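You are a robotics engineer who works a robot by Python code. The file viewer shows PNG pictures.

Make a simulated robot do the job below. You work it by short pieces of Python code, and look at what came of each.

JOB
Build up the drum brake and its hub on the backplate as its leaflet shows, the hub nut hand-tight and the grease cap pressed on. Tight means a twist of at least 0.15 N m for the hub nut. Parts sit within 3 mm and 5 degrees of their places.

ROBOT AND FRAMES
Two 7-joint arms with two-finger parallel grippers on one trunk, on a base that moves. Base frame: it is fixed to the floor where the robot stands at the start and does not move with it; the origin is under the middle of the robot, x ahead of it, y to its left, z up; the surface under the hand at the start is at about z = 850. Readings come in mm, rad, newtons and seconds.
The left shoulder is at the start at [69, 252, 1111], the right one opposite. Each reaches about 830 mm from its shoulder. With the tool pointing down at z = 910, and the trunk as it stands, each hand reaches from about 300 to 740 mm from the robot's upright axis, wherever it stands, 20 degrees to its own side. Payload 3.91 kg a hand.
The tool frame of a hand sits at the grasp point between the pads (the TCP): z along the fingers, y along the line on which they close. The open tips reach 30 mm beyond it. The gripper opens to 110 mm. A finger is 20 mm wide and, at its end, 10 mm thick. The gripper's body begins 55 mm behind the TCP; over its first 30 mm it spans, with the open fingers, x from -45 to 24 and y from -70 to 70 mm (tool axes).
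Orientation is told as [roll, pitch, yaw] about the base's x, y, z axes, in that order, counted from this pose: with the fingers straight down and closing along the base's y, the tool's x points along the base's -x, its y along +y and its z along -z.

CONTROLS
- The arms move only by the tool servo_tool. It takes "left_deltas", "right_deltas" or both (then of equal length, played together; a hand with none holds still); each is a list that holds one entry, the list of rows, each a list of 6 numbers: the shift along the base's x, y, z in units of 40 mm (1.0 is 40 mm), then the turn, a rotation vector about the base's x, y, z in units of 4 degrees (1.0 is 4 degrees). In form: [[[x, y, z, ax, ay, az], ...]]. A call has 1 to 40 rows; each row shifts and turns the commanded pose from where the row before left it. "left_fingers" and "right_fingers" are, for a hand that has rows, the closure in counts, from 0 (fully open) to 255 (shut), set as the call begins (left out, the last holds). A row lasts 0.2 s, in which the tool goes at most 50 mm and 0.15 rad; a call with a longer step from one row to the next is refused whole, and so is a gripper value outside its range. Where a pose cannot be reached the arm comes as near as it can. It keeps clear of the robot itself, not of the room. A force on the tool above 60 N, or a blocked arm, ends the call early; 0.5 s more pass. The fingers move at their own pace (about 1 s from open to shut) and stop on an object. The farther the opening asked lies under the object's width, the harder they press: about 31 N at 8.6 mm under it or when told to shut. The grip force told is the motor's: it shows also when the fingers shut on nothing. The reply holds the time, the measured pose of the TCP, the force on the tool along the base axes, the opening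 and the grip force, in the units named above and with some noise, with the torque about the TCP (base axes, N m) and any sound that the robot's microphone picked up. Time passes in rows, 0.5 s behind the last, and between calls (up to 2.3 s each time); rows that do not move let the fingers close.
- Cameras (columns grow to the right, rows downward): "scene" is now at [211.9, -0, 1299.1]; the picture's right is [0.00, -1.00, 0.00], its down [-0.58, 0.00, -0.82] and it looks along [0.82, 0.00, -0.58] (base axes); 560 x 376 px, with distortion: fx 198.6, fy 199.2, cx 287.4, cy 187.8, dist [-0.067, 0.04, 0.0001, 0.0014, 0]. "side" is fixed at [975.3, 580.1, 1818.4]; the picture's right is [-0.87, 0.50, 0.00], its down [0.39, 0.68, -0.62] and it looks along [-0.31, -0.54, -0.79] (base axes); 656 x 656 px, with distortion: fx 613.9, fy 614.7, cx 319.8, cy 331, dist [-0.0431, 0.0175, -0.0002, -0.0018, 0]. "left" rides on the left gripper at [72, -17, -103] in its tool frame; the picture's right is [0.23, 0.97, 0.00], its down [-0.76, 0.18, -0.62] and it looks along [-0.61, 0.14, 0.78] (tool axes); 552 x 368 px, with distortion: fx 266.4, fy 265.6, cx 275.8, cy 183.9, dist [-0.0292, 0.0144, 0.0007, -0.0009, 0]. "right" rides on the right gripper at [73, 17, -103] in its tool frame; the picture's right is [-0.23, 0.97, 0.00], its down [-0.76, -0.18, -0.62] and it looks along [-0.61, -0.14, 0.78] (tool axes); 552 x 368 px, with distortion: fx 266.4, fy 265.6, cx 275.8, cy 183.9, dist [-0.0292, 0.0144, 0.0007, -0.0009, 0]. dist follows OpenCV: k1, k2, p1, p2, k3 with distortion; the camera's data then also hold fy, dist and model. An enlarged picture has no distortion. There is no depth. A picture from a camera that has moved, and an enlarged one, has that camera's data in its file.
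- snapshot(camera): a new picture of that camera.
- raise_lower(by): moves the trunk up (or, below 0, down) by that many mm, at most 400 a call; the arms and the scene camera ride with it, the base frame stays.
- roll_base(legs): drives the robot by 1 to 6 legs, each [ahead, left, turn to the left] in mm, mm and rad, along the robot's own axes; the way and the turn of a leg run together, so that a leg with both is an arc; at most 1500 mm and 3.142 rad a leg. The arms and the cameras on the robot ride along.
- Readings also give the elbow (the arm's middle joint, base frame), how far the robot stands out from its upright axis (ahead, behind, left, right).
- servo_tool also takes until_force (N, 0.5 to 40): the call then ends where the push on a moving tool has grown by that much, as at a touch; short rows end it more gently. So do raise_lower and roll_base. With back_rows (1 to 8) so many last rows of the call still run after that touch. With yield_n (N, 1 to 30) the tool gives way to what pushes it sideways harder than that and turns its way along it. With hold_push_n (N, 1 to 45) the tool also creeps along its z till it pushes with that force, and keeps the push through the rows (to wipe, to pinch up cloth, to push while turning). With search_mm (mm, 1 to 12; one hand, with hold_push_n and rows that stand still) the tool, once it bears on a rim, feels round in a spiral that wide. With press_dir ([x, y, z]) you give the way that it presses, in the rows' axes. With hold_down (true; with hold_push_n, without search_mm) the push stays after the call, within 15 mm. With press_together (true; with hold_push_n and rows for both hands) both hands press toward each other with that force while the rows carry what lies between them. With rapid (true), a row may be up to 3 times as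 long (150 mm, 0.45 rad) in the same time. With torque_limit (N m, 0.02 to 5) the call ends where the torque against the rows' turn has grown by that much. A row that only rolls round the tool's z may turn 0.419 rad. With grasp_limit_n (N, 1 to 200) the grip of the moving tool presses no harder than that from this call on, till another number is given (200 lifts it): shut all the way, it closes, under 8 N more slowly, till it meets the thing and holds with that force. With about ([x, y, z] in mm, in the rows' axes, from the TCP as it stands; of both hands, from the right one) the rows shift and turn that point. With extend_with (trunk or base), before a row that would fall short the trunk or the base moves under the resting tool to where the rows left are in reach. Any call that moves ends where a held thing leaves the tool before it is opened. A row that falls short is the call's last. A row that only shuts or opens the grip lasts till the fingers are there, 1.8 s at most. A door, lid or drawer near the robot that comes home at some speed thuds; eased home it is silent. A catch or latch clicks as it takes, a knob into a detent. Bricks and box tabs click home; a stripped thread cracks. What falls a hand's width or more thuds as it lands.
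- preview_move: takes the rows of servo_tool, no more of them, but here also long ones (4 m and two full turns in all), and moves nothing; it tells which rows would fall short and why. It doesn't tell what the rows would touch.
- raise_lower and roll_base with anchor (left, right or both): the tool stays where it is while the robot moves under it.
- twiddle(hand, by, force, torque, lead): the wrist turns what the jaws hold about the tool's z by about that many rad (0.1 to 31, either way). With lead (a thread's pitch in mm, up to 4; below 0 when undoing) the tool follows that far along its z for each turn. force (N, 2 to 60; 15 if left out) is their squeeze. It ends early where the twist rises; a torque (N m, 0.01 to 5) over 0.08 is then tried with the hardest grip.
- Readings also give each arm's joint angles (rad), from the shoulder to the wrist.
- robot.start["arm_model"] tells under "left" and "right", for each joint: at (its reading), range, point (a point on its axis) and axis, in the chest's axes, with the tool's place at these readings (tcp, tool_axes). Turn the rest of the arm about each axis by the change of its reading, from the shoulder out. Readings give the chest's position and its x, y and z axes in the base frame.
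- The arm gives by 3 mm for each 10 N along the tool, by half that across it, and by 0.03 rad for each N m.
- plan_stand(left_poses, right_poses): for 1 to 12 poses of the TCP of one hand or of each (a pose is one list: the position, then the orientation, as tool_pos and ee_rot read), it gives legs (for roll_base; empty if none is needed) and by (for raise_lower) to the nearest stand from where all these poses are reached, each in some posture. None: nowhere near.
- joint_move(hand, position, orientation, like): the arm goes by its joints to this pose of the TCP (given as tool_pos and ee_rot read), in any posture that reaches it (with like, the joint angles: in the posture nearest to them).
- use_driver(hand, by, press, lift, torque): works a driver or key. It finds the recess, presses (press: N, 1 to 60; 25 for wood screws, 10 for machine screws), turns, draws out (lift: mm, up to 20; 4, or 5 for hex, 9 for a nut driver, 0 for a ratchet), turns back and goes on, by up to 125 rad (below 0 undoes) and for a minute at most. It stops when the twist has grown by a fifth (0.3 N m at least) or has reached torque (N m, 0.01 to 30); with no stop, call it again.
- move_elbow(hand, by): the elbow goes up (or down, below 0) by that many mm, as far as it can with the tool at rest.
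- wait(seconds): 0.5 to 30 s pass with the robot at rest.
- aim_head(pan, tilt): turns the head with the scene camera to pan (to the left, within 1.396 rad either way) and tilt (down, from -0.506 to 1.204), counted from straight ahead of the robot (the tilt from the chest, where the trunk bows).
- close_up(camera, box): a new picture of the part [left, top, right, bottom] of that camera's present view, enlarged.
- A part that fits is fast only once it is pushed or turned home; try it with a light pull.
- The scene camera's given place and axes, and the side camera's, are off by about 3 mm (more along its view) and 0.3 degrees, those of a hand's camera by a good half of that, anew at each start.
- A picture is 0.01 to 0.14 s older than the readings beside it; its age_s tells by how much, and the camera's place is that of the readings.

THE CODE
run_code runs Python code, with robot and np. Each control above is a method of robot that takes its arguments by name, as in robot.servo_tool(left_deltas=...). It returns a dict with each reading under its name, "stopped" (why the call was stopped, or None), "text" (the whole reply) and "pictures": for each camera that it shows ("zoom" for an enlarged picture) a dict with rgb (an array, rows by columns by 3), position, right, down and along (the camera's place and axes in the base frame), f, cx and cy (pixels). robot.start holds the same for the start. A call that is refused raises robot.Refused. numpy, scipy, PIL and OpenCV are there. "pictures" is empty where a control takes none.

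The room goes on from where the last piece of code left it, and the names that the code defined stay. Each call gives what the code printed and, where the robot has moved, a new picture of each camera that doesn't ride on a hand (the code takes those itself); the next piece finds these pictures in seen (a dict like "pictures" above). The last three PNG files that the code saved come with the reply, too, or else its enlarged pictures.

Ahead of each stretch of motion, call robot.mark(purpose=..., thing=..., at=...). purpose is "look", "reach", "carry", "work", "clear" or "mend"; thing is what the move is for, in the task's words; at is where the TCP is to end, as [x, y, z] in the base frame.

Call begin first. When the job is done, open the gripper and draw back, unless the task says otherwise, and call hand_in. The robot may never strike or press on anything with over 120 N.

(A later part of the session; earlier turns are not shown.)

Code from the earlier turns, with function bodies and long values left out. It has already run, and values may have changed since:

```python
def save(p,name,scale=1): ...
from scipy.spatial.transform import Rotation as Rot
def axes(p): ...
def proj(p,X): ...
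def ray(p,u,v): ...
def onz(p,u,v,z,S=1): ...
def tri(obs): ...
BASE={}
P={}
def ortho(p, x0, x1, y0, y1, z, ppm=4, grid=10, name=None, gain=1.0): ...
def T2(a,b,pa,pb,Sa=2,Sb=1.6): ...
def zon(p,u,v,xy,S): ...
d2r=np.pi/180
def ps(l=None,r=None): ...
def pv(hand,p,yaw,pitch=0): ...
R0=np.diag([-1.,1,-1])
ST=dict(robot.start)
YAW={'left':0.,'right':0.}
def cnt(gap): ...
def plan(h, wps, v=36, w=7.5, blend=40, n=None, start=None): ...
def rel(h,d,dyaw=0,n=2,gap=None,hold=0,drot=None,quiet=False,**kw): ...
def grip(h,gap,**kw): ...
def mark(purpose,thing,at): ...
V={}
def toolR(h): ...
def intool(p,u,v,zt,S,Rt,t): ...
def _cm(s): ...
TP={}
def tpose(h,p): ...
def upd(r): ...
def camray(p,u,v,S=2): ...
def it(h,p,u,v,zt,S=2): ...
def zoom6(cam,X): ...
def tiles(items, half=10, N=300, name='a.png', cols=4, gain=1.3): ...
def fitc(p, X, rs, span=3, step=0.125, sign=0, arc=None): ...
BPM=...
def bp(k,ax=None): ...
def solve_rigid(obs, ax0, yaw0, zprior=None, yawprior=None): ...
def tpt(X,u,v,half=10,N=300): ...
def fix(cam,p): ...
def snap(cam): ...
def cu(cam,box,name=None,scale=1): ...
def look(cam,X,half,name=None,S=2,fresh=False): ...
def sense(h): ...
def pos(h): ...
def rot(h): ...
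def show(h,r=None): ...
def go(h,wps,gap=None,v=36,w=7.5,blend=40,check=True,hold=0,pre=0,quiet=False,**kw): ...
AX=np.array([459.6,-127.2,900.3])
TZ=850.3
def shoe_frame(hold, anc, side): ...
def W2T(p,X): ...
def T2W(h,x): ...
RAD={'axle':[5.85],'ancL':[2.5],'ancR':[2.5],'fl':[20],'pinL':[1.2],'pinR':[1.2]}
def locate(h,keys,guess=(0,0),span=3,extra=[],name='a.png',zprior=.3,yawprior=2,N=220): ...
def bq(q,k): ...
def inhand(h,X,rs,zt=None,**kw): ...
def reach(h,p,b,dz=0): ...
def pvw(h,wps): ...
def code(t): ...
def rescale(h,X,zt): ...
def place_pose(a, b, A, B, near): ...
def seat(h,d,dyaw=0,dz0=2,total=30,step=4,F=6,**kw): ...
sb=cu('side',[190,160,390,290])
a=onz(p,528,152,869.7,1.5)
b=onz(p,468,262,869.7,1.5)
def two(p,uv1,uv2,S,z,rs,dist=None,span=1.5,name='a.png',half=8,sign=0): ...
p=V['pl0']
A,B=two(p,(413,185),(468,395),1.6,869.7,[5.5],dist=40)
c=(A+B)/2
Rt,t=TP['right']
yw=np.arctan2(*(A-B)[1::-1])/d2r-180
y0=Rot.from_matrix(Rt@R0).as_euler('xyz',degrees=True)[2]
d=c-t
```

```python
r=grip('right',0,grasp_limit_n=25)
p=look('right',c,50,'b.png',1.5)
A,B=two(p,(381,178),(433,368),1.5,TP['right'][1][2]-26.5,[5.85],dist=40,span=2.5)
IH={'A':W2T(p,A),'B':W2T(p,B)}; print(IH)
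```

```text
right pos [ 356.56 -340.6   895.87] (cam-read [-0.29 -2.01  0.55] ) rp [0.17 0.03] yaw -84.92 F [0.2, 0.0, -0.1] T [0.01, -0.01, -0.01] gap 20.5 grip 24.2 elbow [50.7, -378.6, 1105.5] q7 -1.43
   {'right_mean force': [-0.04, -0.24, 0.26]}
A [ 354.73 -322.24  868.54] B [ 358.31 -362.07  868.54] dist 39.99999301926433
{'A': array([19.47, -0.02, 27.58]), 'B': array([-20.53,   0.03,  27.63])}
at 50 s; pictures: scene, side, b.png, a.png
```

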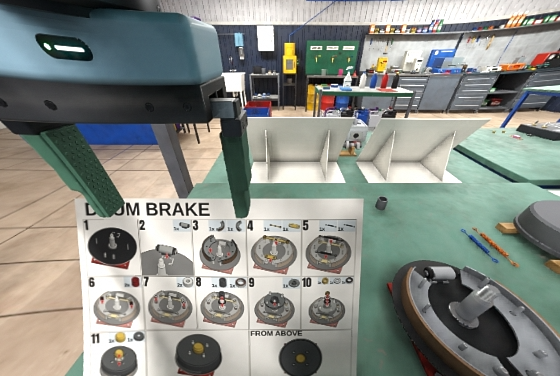

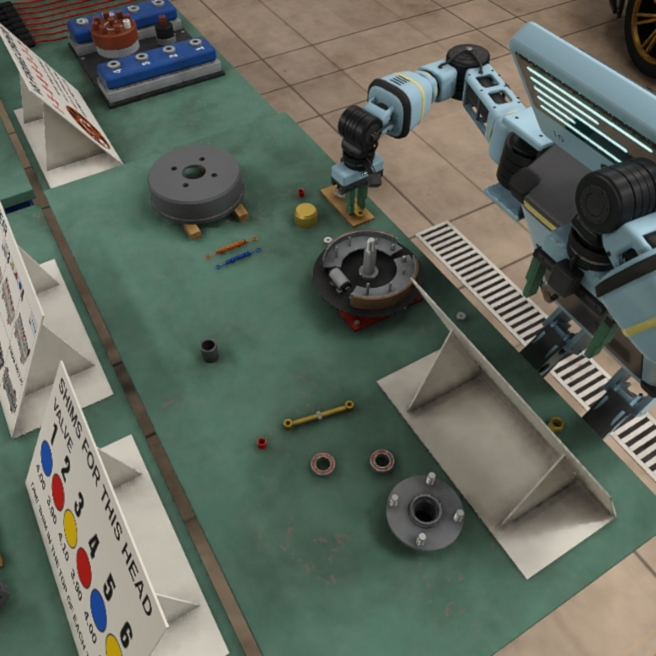

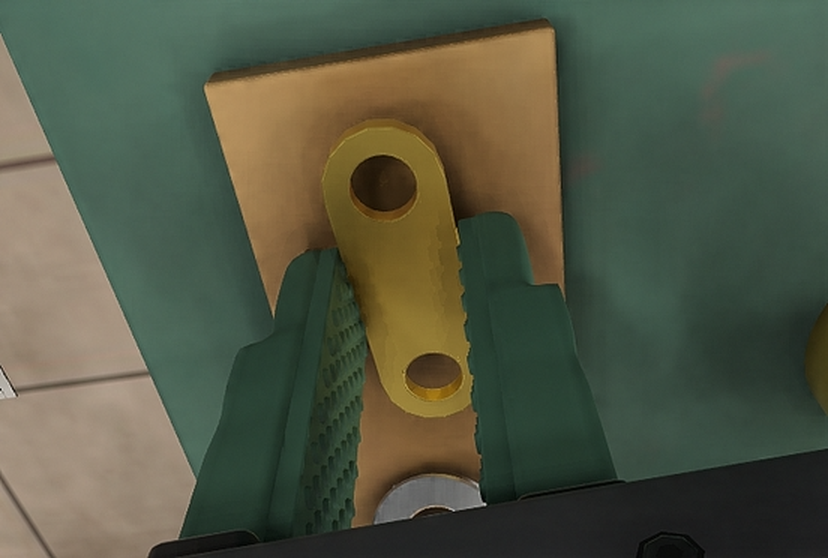

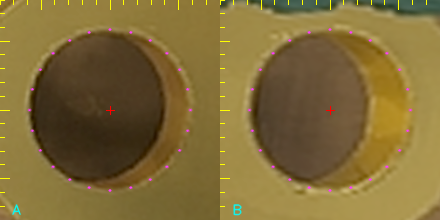

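```python
xy,yw=place_pose(IH['A'],IH['B'],bp('ancL'),bp('ancR'),-90); print(xy,yw)
mark('carry','anchor plate',(*xy,949))
r=go('right',[(357,-340,990,-86),(*xy,995,yw),(*xy,966,yw)],v=30,blend=35)
p=look('right',bp((-71,0,30)),45,'b.png',1.6)
```

```text
[ 388.29 -127.3 ] -89.56092234676595
NOT MOVED: right hand would fall short: row 11, 12 (row 11: joint 4 at its end (1 is at the shoulder); short by 10.0 mm and 0.0 rad; the last pose is in reach with the trunk moved by -100.0 mm; with extend_with the robot looks for a place from which the rows are in reach)
Traceback (most recent call last):
  File "code47", line 4, in <module>
    r=go('right',[(357,-340,990,-86),(*xy,995,yw),(*xy,966,yw)],v=30,blend=35)
  File "code25", line 33, in go
    if 'every row is in reach' not in t: print('NOT MOVED:',t); raise RuntimeError('reach')
                                                                ^^^^^^^^^^^^^^^^^^^^^^^^^^^
RuntimeError: reach
at 50 s; pictures: scene, side
```

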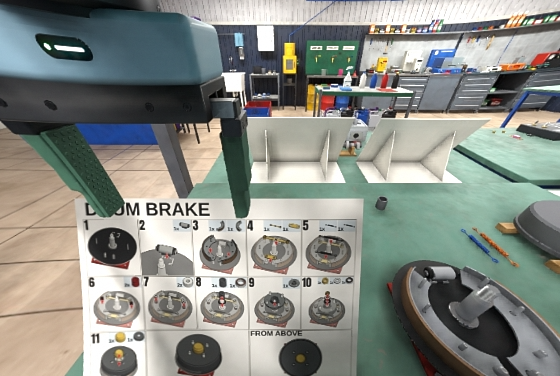

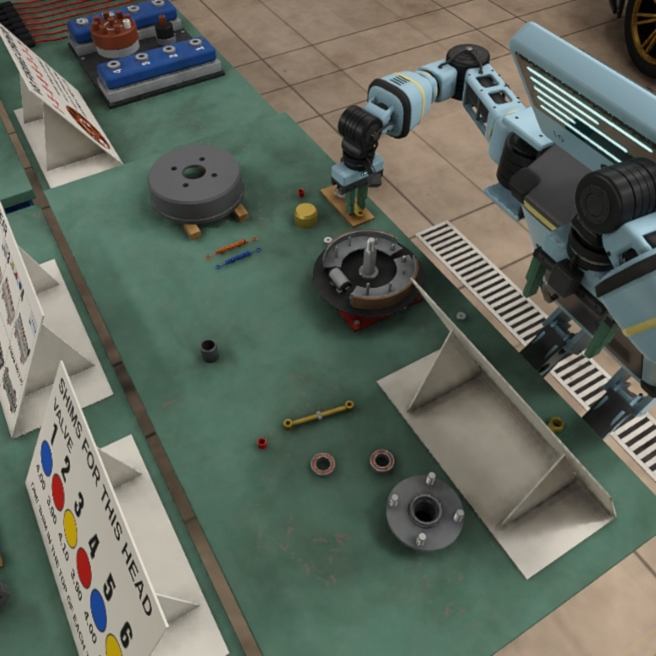

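```python
r=go('right',[(357,-340,960,-85),(395,-270,995,-87)],v=30,blend=35,quiet=True)
r=upd(robot.roll_base(legs=[[-32,0,0]])); print(ST['robot x, y, heading'],r['stopped'])
r=go('right',[(*xy,992,yw),(*xy,966,yw)],v=30,blend=25)
p=look('right',bp((-71,0,30)),45,'b.png',1.6)
print(pvw('right',[(*xy,945,yw)]))
```

```text
[52.6, 187.2, 0.005] None
right pos [ 386.82 -128.12  967.12] (cam-read [-0.36 -0.63 -0.97] ) rp [-0.05  0.22] yaw -89.30 F [-0.7, -0.9, 0.9] T [-0.01, -0.02, -0.02] gap 20.5 grip 24.0 elbow [221.5, -382.5, 1119.0] q7 -0.50
every row is in reach
at 56 s; pictures: scene, side, b.png
```

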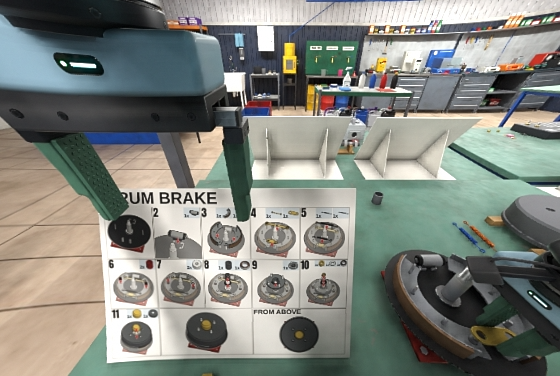

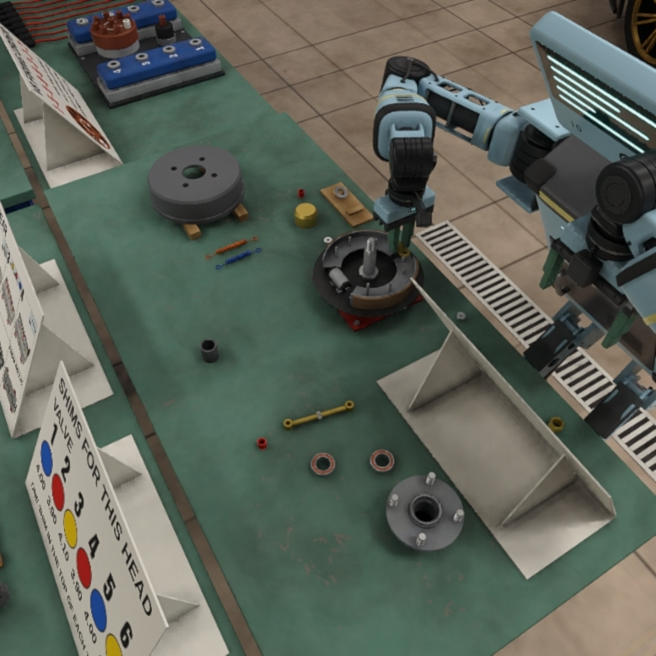

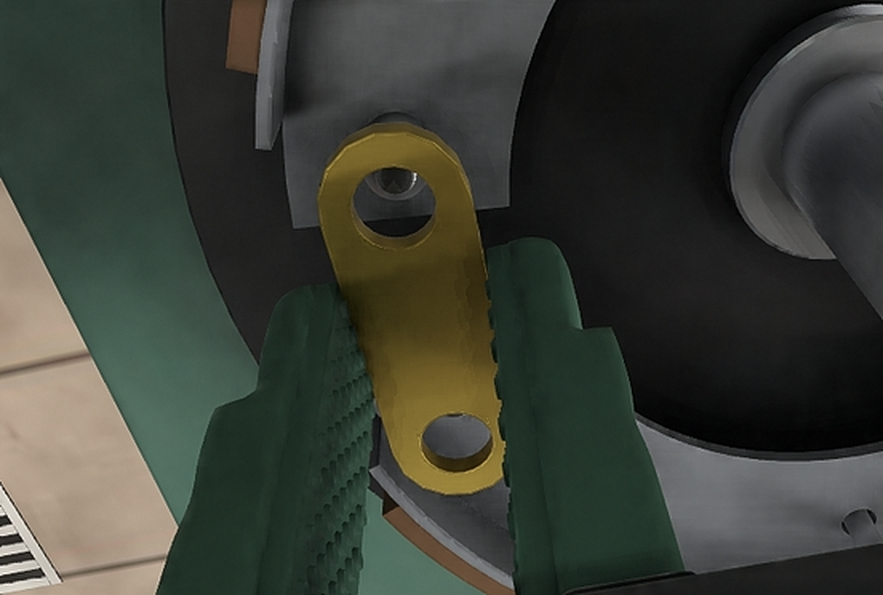

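```python
X=onz(p,396,178,bp('ancL')[2],1.6); pp=zoom6('right',X); Xs,_=fitc(pp,X,[2.6],span=1.5,step=.1,arc=np.arange(-180,1,5))
g=(Xs-bp('ancL'))[:2]; print(g)
q=locate('right',['axle','fl','pinR'],g,span=2,extra=[(pp,Xs,BPM['ancL'])])
aa,pa=inhand('right',IH['A'],[5.85]); bb,pb=inhand('right',IH['B'],[5.85])
print('slip',W2T(pa,aa)-IH['A'],W2T(pb,bb)-IH['B'])
def corr(h,a,b,A,B):
    Rt,t=TP[h]; m=(a+b)/2; M=(A+B)/2
    dy=(np.arctan2(*(B-A)[1::-1])-np.arctan2(*(b-a)[1::-1]))/d2r; dy=(dy+180)%360-180
    d=M[:2]-(t+Rot.from_euler('z',dy,degrees=True).apply(m-t))[:2]; print('ends',A-a,B-b,'-> shift',d,'turn %.2f'%dy); return d,dy
d,dy=corr('right',aa,bb,bq(q,'ancL'),bq(q,'ancR'))
tiles([('pin',pp,Xs,[2.6]),('A',pa,aa,[5.85]),('B',pb,bb,[5.85])],name='b.png',half=8,N=220,gain=1.8)
```

```text
[-1.66  0.16]
backplate [ 457.77 -127.16  899.39    0.41] res [0.67 0.27 0.59 0.3 ]
slip [ 0.  -0.1  0. ] [-0.1  0.1 -0. ]
ends [  0.09   1.22 -10.01] [-0.37  1.32 -9.86] -> shift [-0.13  1.27] turn -0.66
at 56 s; pictures: a.png, b.png
```

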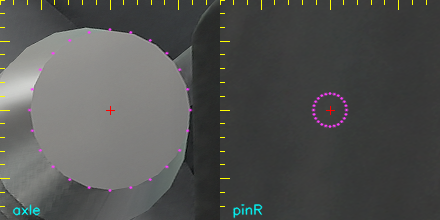

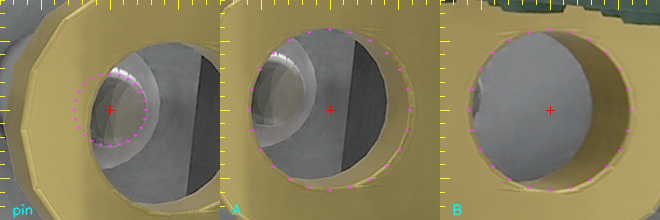

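```python
r=seat('right',(-.05,1.35),-.55,total=23,step=3,F=4)
p=look('right',bp((-71,0,22)),45,'b.png',1.4)
```

```text
right pos [ 387.48 -126.33  947.19] (cam-read [-1.84 -1.67  0.98] ) rp [0.07 0.13] yaw -90.36 F [0.4, -0.5, 0.8] T [-0.03, 0.0, -0.02] gap 20.5 grip 23.4 elbow [218.6, -385.1, 1112.5] q7 -0.48
  STOPPED: stopped in row 9 (right hand): the force on the tool changed by as much as was asked; the commanded pose now l
  went down 19.9
at 58 s; pictures: scene, side, b.png
```

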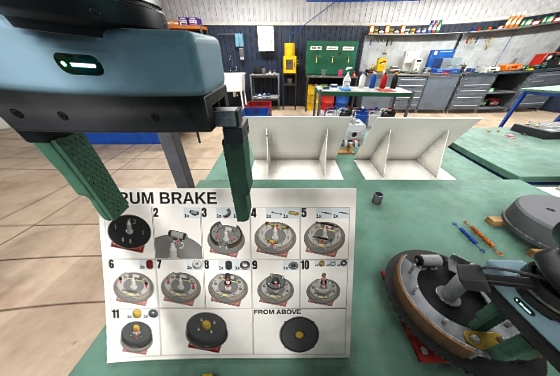

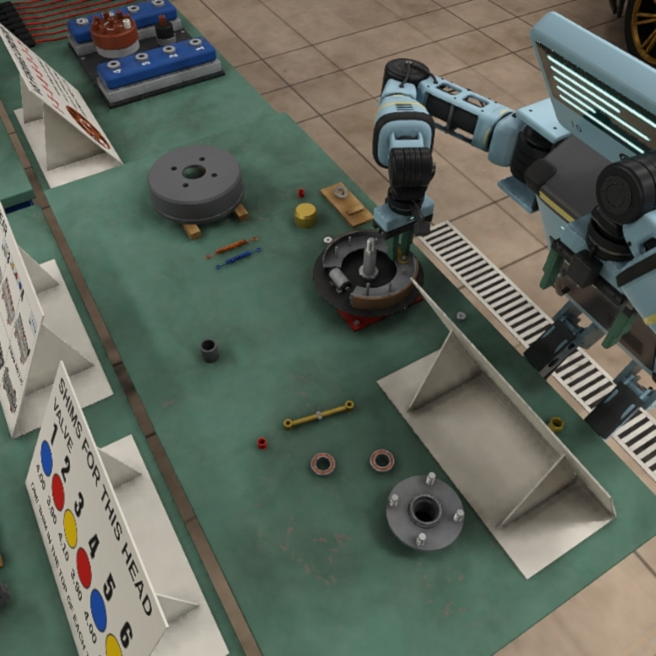

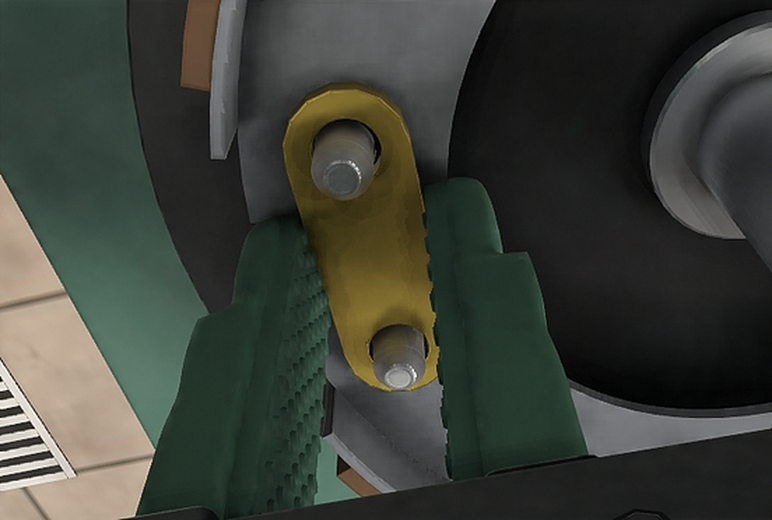

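```python
s=cu('side',[245,385,365,490]); P['sd_st']=s
E1,e=tri([(s,376,395,1.6),(P['sc_sh'],154,291,2)]); E2,e2=tri([(s,911,234,1.6),(P['sc_sh'],68,474,2)]); print(E1,E2,e,e2,np.linalg.norm(E1-E2))
print('red L top',tri([(s,148,558,1.6),(P['sc_sh'],143,210,2)]))
u=(E1-E2)/np.linalg.norm(E1-E2); yw=np.arctan2(u[1],u[0])/d2r; g=(E1+E2)/2-14.5*u; print(g,yw)
mark('clear','anchor plate',(387,-126,1030))
r=grip('right',29,quiet=True)
mark('reach','adjuster strut',(g[0],g[1],883.5))
r=go('right',[(387,-127,1050,-88),(600,-70,1035,-45),(g[0],g[1],970,yw),(g[0],g[1],935,yw)],blend=45)
V['st0']=look('right',(E1+E2)/2,75,'a.png',1.6)
```

```text
[758.07  80.82 864.98] [644.62 102.78 866.25] [0.66 0.66] [0.55 0.55] 115.56607531464753
red L top (array([815.22,  91.74, 867.64]), array([0.14, 0.14]))
[687.11  94.56 865.78] -10.95609905609813
right pos [688.94  95.76 935.24] (cam-read [1.28 0.33 1.09] ) rp [-0.17 -0.13] yaw -10.79 F [-0.7, 0.1, 0.0] T [0.0, 0.0, 0.0] gap 29.4 grip 0.0 elbow [451.2, -104.9, 1103.9] q7 -2.15
at 62 s; pictures: scene, side, a.png
```

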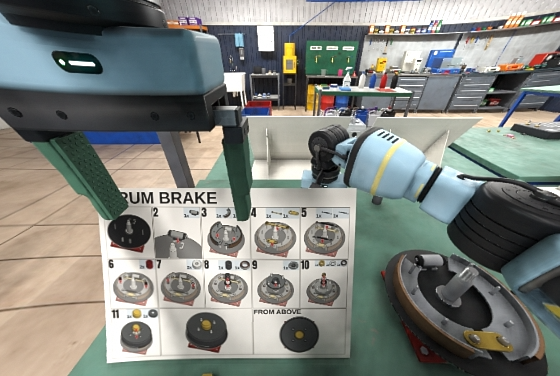

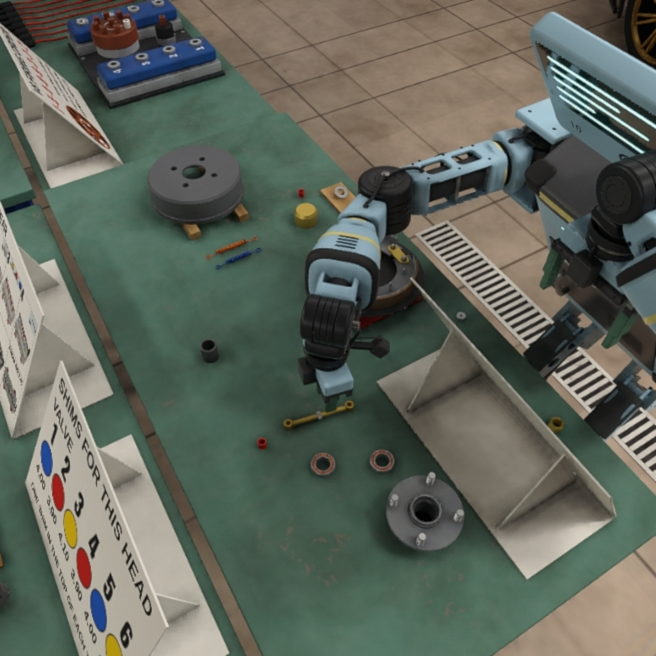

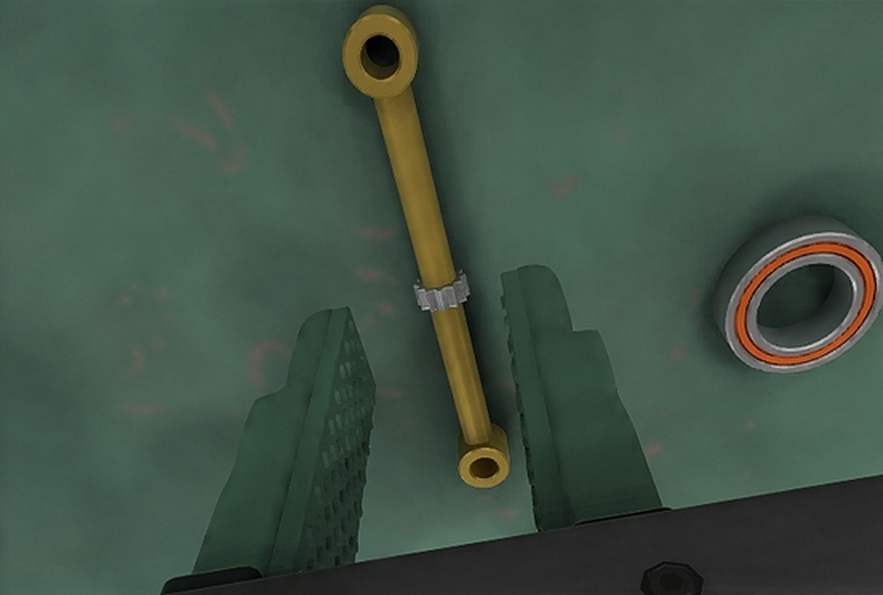

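```python
p=V['st0']; A,B=two(p,(379,55),(483,467),1.6,865.3,[3.9,7],half=9)
u=(B-A)/np.linalg.norm(B-A); yw=np.arctan2(u[1],u[0])/d2r; g=(A+B)/2-14.5*u; Rt,t=TP['right']; y0=Rot.from_matrix(Rt@R0).as_euler('xyz',degrees=True)[2]
print(g-t,yw-y0); p0=pos('right'); d=g-t
r=go('right',[(p0[0]+d[0],p0[1]+d[1],883.3,YAW['right']+yw-y0)],v=20,gap=24)
r=grip('right',0,grasp_limit_n=30)
V['st1']=look('right',(A+B)/2,70,'b.png',1.6)
```

```text
A [644.93 102.71 865.3 ] B [757.92  81.43 865.3 ] dist 114.97112369062101
[ -2.41  -1.18 -70.49] 0.13329051554953253
right pos [686.16  94.37 882.62] (cam-read [ 1.32 -1.65 -0.76] ) rp [ 0.26 -0.08] yaw -10.76 F [0.5, 0.3, -0.1] T [-0.02, 0.02, 0.01] gap 24.3 grip 0.1 elbow [449.9, -111.0, 1078.3] q7 -2.15
right pos [686.08  95.5  883.84] (cam-read [ 0.75 -0.19 -0.72] ) rp [ 0.27 -0.09] yaw -10.75 F [-1.2, 0.6, 0.0] T [-0.02, 0.04, -0.01] gap 7.7 grip 31.1 elbow [451.9, -109.2, 1077.9] q7 -2.15
   {'right_mean force': [-0.05, -0.35, 0.15]}
at 64 s; pictures: scene, side, a.png, b.png
```

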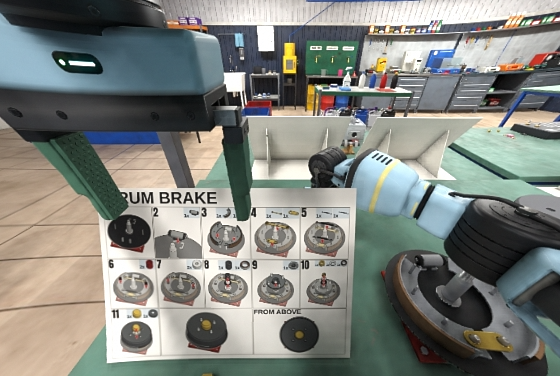

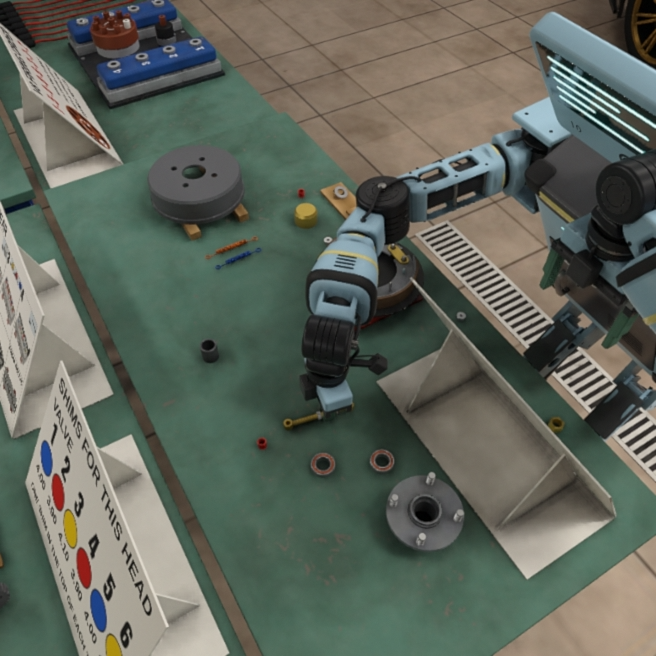

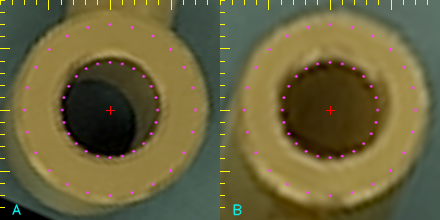

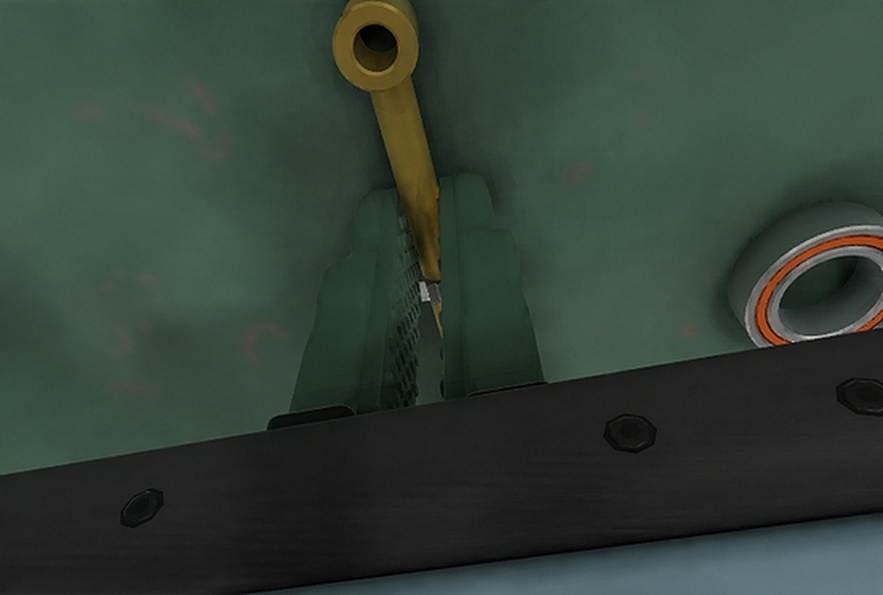

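```python
p=V['st1']; X=onz(p,375,45,TP['right'][1][2]-18.5,1.6); pz=zoom6('right',X); X,_=fitc(pz,X,[4.1,8],span=1.5,step=.1)
IH={'A':W2T(p,X)}; IH['B']=np.array([IH['A'][0]-115.8,-IH['A'][1]*1.6,18.5]); print(IH)
BPM['longL']=(41.7,57.9,47.5); BPM['longR']=(41.7,-57.9,47.5); BPM['shortL']=(-49.6,49.6,33); BPM['shortR']=(-49.6,-49.6,33)
for k in ('longL','longR','shortL','shortR'): RAD[k]=[1.3]
IH['B'][1]=0
xy,yw=place_pose(IH['A'],IH['B'],bp('longL'),bp('longR'),-90); print(xy,yw)
mark('carry','adjuster strut',(*xy,951))
r=go('right',[(687,95,965,-11),(600,-60,1040,-55),(xy[0]+10,xy[1],1030,yw),(*xy,1010,yw),(*xy,987,yw)],v=30,blend=45)
save(BASE['right'],'a.png',1.5)
V['s11']=look('side',bp((41,0,40)),90,'b.png',1.4)
```

```text
{'A': array([42.71,  0.19, 18.41]), 'B': array([-73.09,  -0.31,  18.5 ])}
[ 501.04 -111.64] -89.40353040636475
right pos [ 500.02 -111.44  986.08] (cam-read [-0.35 -2.88 -0.64] ) rp [-0.3  0.2] yaw -89.34 F [-0.7, 0.3, -0.2] T [0.03, -0.01, 0.0] gap 7.7 grip 30.8 elbow [303.7, -347.6, 1127.0] q7 -0.62
at 68 s; pictures: scene, side, a.png, b.png
```

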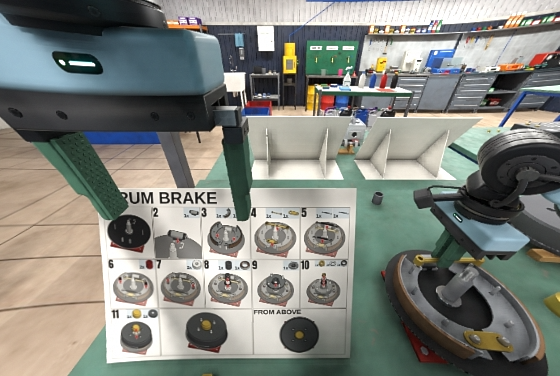

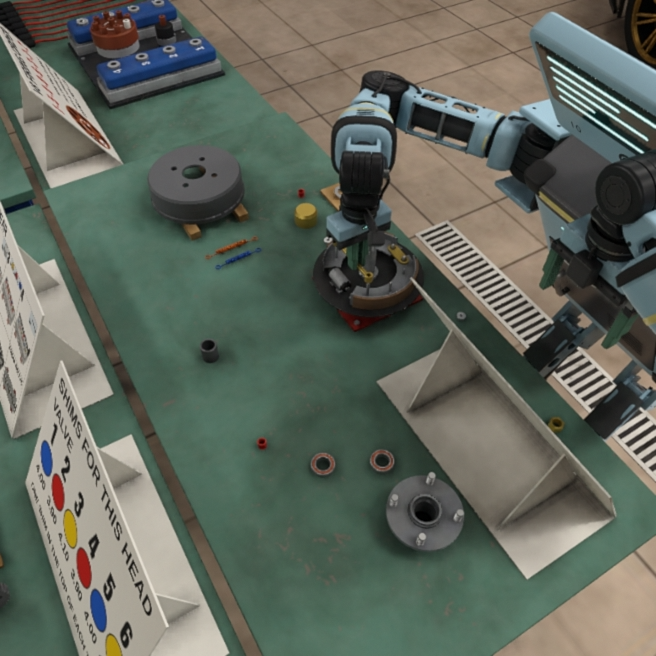

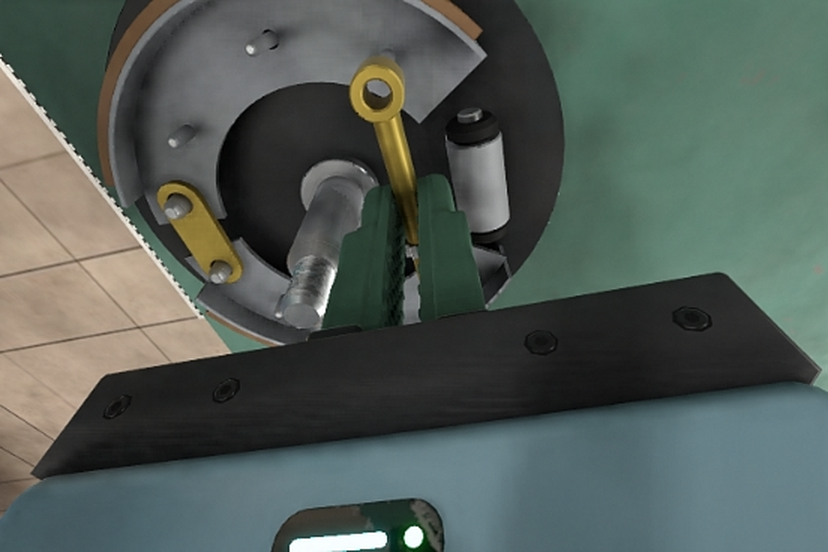

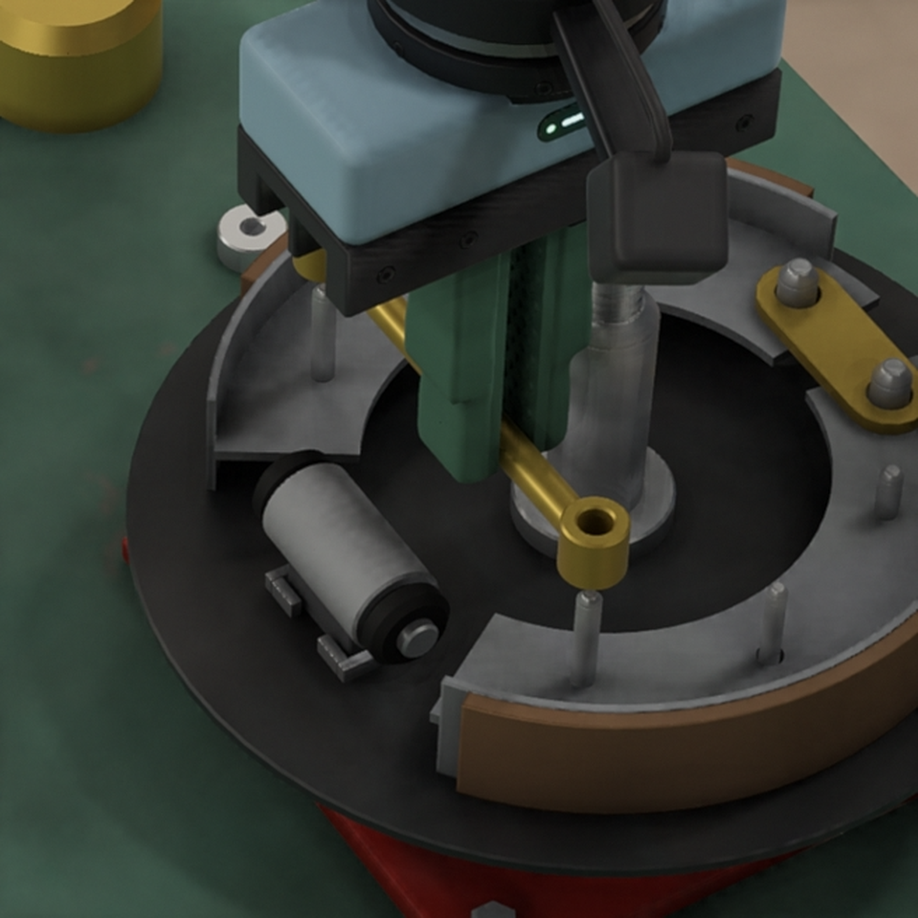

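```python
q=locate('right',['axle','pinL','ancL','ancR','shortL'],(0,-1.5),span=3)
aa,pa=inhand('right',IH['A'],[4.1,8]); print('slip',W2T(pa,aa)-IH['A'])
bb=T2W('right',W2T(pa,aa)*[1,0,1]-[115.8,0,0])
s=V['s11']; SV={}
for k,uv in [('pinL',(777,588)),('ancL',(892,367)),('ancR',(799,265)),('longL',(589,596)),('longR',(322,288)),('shortL',(892,470))]:
    X=onz(s,*uv,bp(k)[2],1.4); SV[k]=X; print(k,X-bp(k))
print('eye from side',onz(s,594,517,AX[2]+aa[2]-q[2],1.4)-SV['longL'])
d,dy=corr('right',aa,bb,bq(q,'longL'),bq(q,'longR'))
```

```text
backplate [ 459.22 -126.84  899.34    0.41] res [0.69 0.38 0.42 0.41 0.28]
slip [-0.  0. -0.]
pinL [ 0.23 -0.63  0.  ]
ancL [-0.6  -1.07  0.  ]
ancR [-1.27 -1.68 -0.  ]
longL [0.74 0.33 0.  ]
longR [ 1.31 -0.52  0.  ]
shortL [-0.21  0.11  0.  ]
eye from side [-2.69 -4.47 20.6 ]
ends [  1.07   1.5  -20.6 ] [  0.79   1.5  -20.36] -> shift [0.96 1.5 ] turn -0.14
at 68 s; pictures: a.png
```

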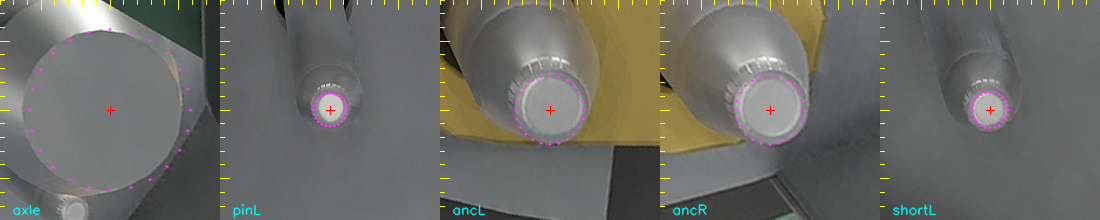

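```python
BPM['longL']=(41.7,57.9,46); BPM['longR']=(41.7,-57.9,46); BPM['shortL']=(-49.6,49.6,32); BPM['shortR']=(-49.6,-49.6,32)
r=seat('right',(1.0,1.5),-.15,dz0=3,total=41,step=4,F=5)
V['s12']=look('side',bp((41,0,30)),90,'b.png',1.3)
```

```text
right pos [ 501.62 -112.16  950.67] (cam-read [-0.97 -0.51 -1.26] ) rp [-0.15  0.13] yaw -89.30 F [0.5, -0.4, 0.2] T [-0.02, 0.01, -0.05] gap 7.7 grip 31.2 elbow [303.3, -345.0, 1119.3] q7 -0.63
  STOPPED: stopped in row 12 (right hand): the force on the tool changed by as much as was asked; the commanded pose now 
  went down 35.4
at 71 s; pictures: scene, side, b.png
```

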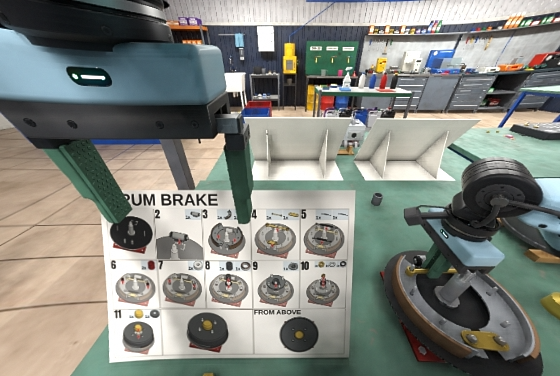

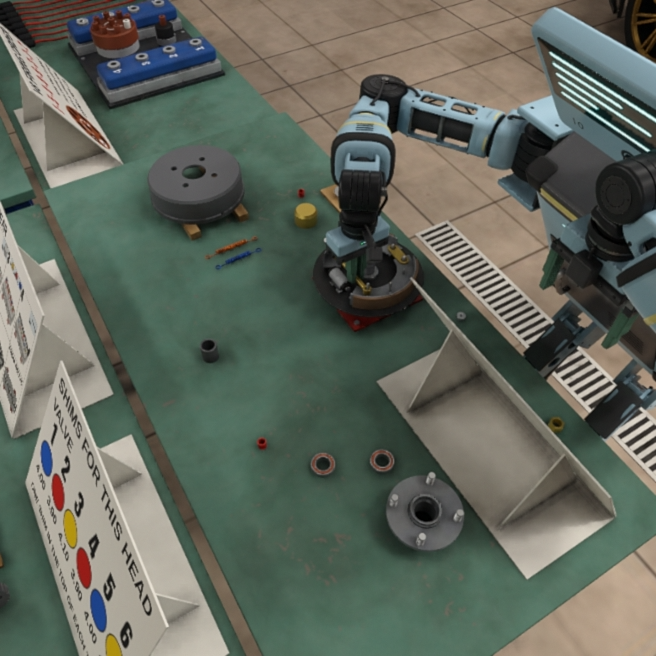

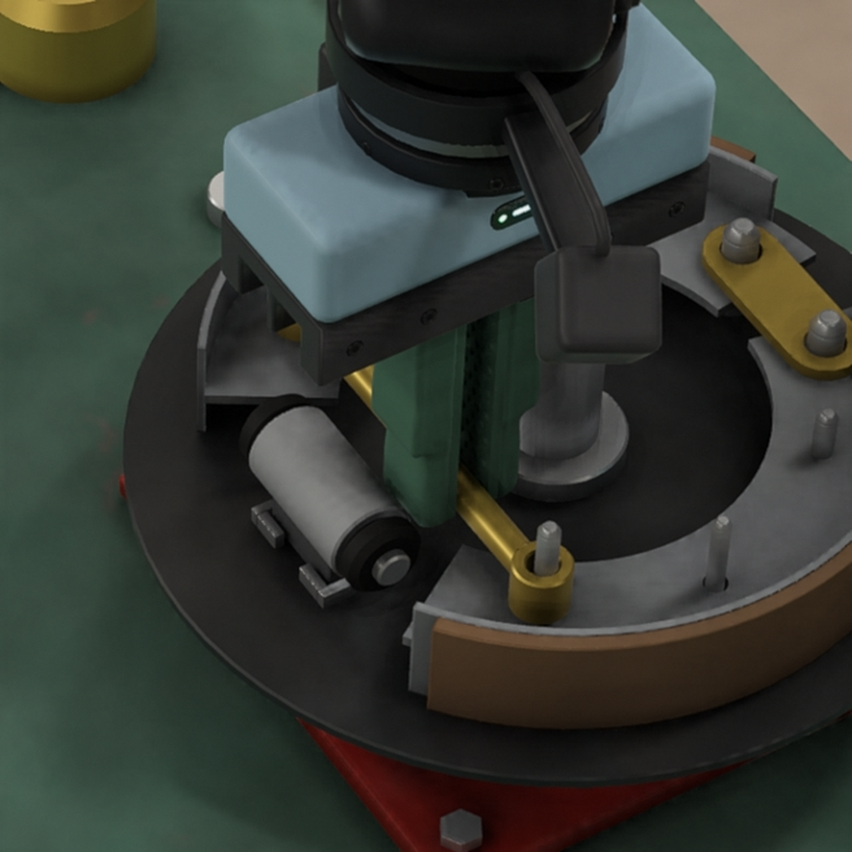

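```python
mark('clear','adjuster strut',(501.6,-112,1000))
r=grip('right',11.5,quiet=True)
mark('reach','upper return spring',(647,-384,882))
p0=pos('right')
r=go('right',[(p0[0],p0[1],1012,-89),(560,-230,1005,-60),(647,-384,960,0),(647,-384,930,0)],blend=25)
V['sp0']=look('right',(655,-375,853),75,'a.png',1.6)
V['s13']=look('side',bp((41,0,30)),90,'b.png',1.3)
```

```text
NOT MOVED: right hand would fall short: row 14, 15 (row 14: joint 7 at its end (1 is at the shoulder); short by 23.0 mm and 0.122 rad; another posture of the arm reaches the last pose; with extend_with the robot looks for a place from which the rows are in reach)
Traceback (most recent call last):
  File "code56", line 6, in <module>
    r=go('right',[(p0[0],p0[1],1012,-89),(560,-230,1005,-60),(647,-384,960,0),(647,-384,930,0)],blend=25)
  File "code25", line 33, in go
    if 'every row is in reach' not in t: print('NOT MOVED:',t); raise RuntimeError('reach')
                                                                ^^^^^^^^^^^^^^^^^^^^^^^^^^^
RuntimeError: reach
at 72 s; pictures: scene, side
```

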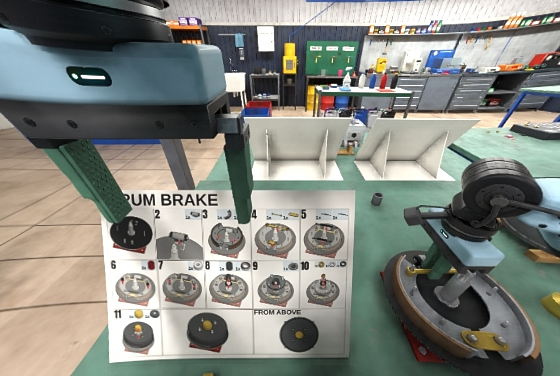

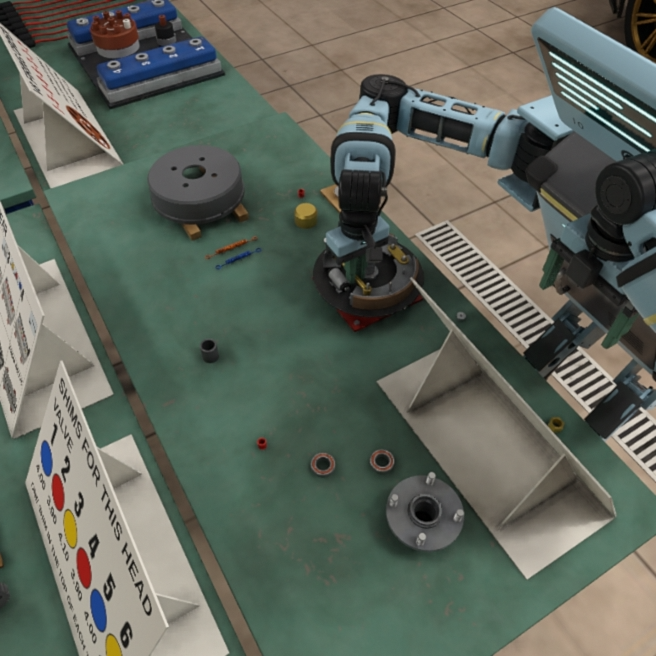

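```python
print(pvw('right',[(p0[0],p0[1],1012,-89),(661,-384,960,-180),(661,-384,880,-180)]))
mark('reach','upper return spring',(661,-384,882))
r=go('right',[(p0[0],p0[1],1012,-90),(560,-230,1005,-120),(661,-384,955,-180),(661,-384,925,-180)],blend=25)
V['sp0']=look('right',(655,-375,853),75,'a.png',1.6)
V['s13']=look('side',bp((41,0,30)),90,'b.png',1.3)
```

```text
every row is in reach
right pos [ 660.11 -383.36  925.73] (cam-read [-0.97  0.27  0.06] ) rp [0.18 0.02] yaw -180.11 F [0.9, 0.2, -0.9] T [0.0, 0.0, 0.03] gap 11.9 grip 0.1 elbow [366.1, -290.8, 1112.5] q7 -0.20
at 75 s; pictures: scene, side, a.png, b.png
```

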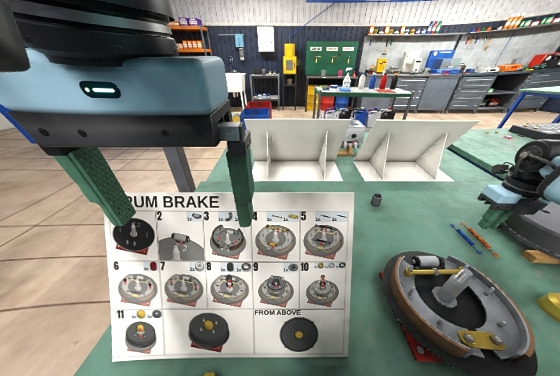

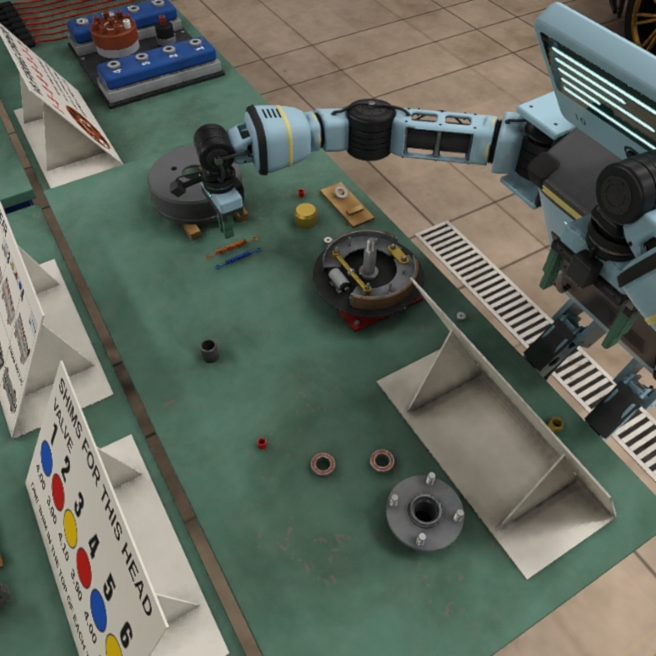

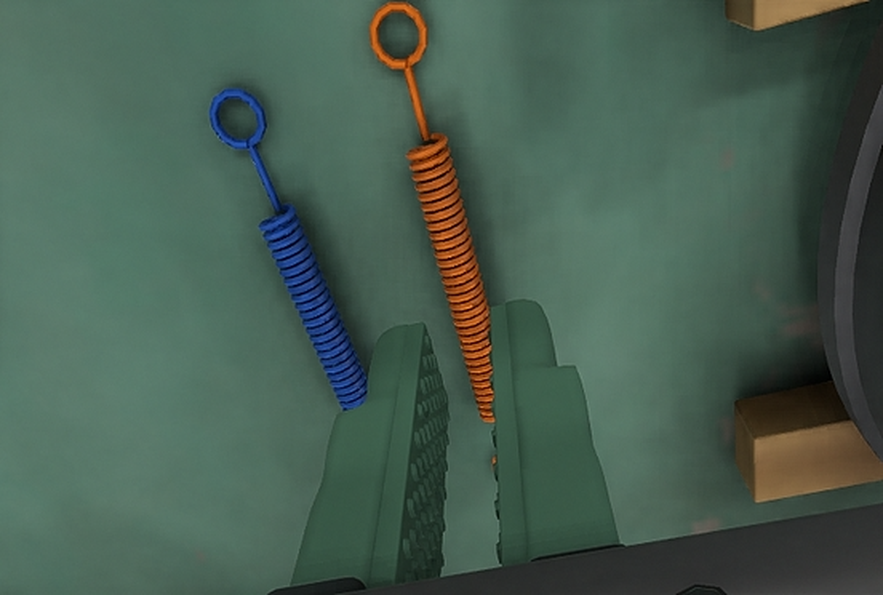

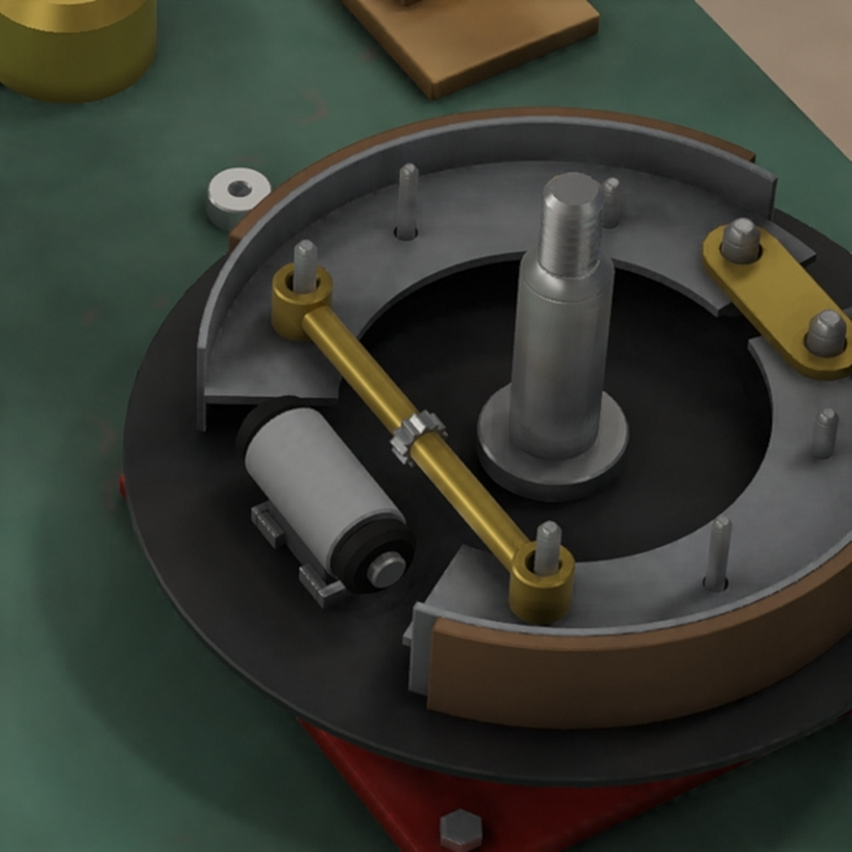

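```python
p=V['sp0']; X=onz(p,398,36,TZ+1.5,1.6); pz=zoom6('right',X); X,_=fitc(pz,X,[4.3,6.3],span=1.5,step=.1)
Xb=onz(p,238,118,TZ+1.5,1.6); pb=zoom6('right',Xb); Xb,_=fitc(pb,Xb,[4.3,6.3],span=1.5,step=.1)
c1=onz(p,428,150,TZ+5.5,1.6); c2=onz(p,473,330,TZ+5.5,1.6); print(X,Xb,c1,c2,np.degrees(np.arctan2(*(X-c2)[1::-1])))
b2=onz(p,350,400,TZ+5.5,1.6); print('blue',b2,np.degrees(np.arctan2(*(Xb-b2)[1::-1])))
tiles([('orange',pz,X,[4.3,6.3]),('blue',pb,Xb,[4.3,6.3])],half=9,N=220)
Rt,t=TP['right']; y0=Rot.from_matrix(Rt@R0).as_euler('xyz',degrees=True)[2]; print(t,y0)
```

```text
[ 713.49 -381.36  851.8 ] [ 706.46 -341.89  851.8 ] [ 691.46 -381.75  855.8 ] [ 646.5  -381.46  855.8 ] 0.08945714030345013
blue [ 633.73 -343.08  855.8 ] 0.9431052860179281
[ 659.63 -383.23  925.76] 179.82044294448022
at 75 s; pictures: a.png
```

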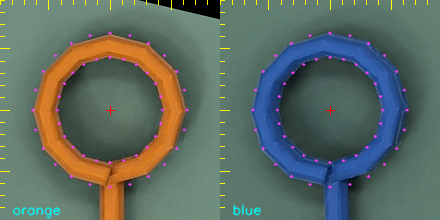

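```python
p0=pos('right')
r=go('right',[(p0[0]+2,p0[1]+1.8,882.0,YAW['right']+.2)],v=18,gap=22)
r=grip('right',0,grasp_limit_n=15)
p=V['sp1']=look('right',(680,-381,853),60,'b.png',1.5)
X=np.r_[X[:2],TP['right'][1][2]-30.2]; pz=zoom6('right',X); X,_=fitc(pz,X,[4.3,6.2],span=3,step=.1); IH={'A':W2T(pz,X)}; print(IH)
tiles([('orange',pz,X,[4.3,6.2])],half=9,N=220)
```

```text
right pos [ 661.89 -382.56  882.04] (cam-read [-0.61  0.48  1.07] ) rp [0.11 0.02] yaw -180.05 F [-0.1, -0.1, -0.6] T [-0.01, -0.01, 0.0] gap 21.7 grip 0.1 elbow [367.5, -284.5, 1093.8] q7 -0.22
right pos [ 661.86 -382.61  882.02] (cam-read [-0.67  0.38  1.05] ) rp [0.11 0.03] yaw -180.05 F [0.0, -0.3, 0.5] T [0.01, 0.03, 0.02] gap 8.4 grip 18.5 elbow [370.1, -286.0, 1093.7] q7 -0.22
   {'right_mean force': [-0.02, -0.08, 0.05]}
{'A': array([52.06, -0.01, 30.2 ])}
at 78 s; pictures: scene, side, b.png, a.png
```

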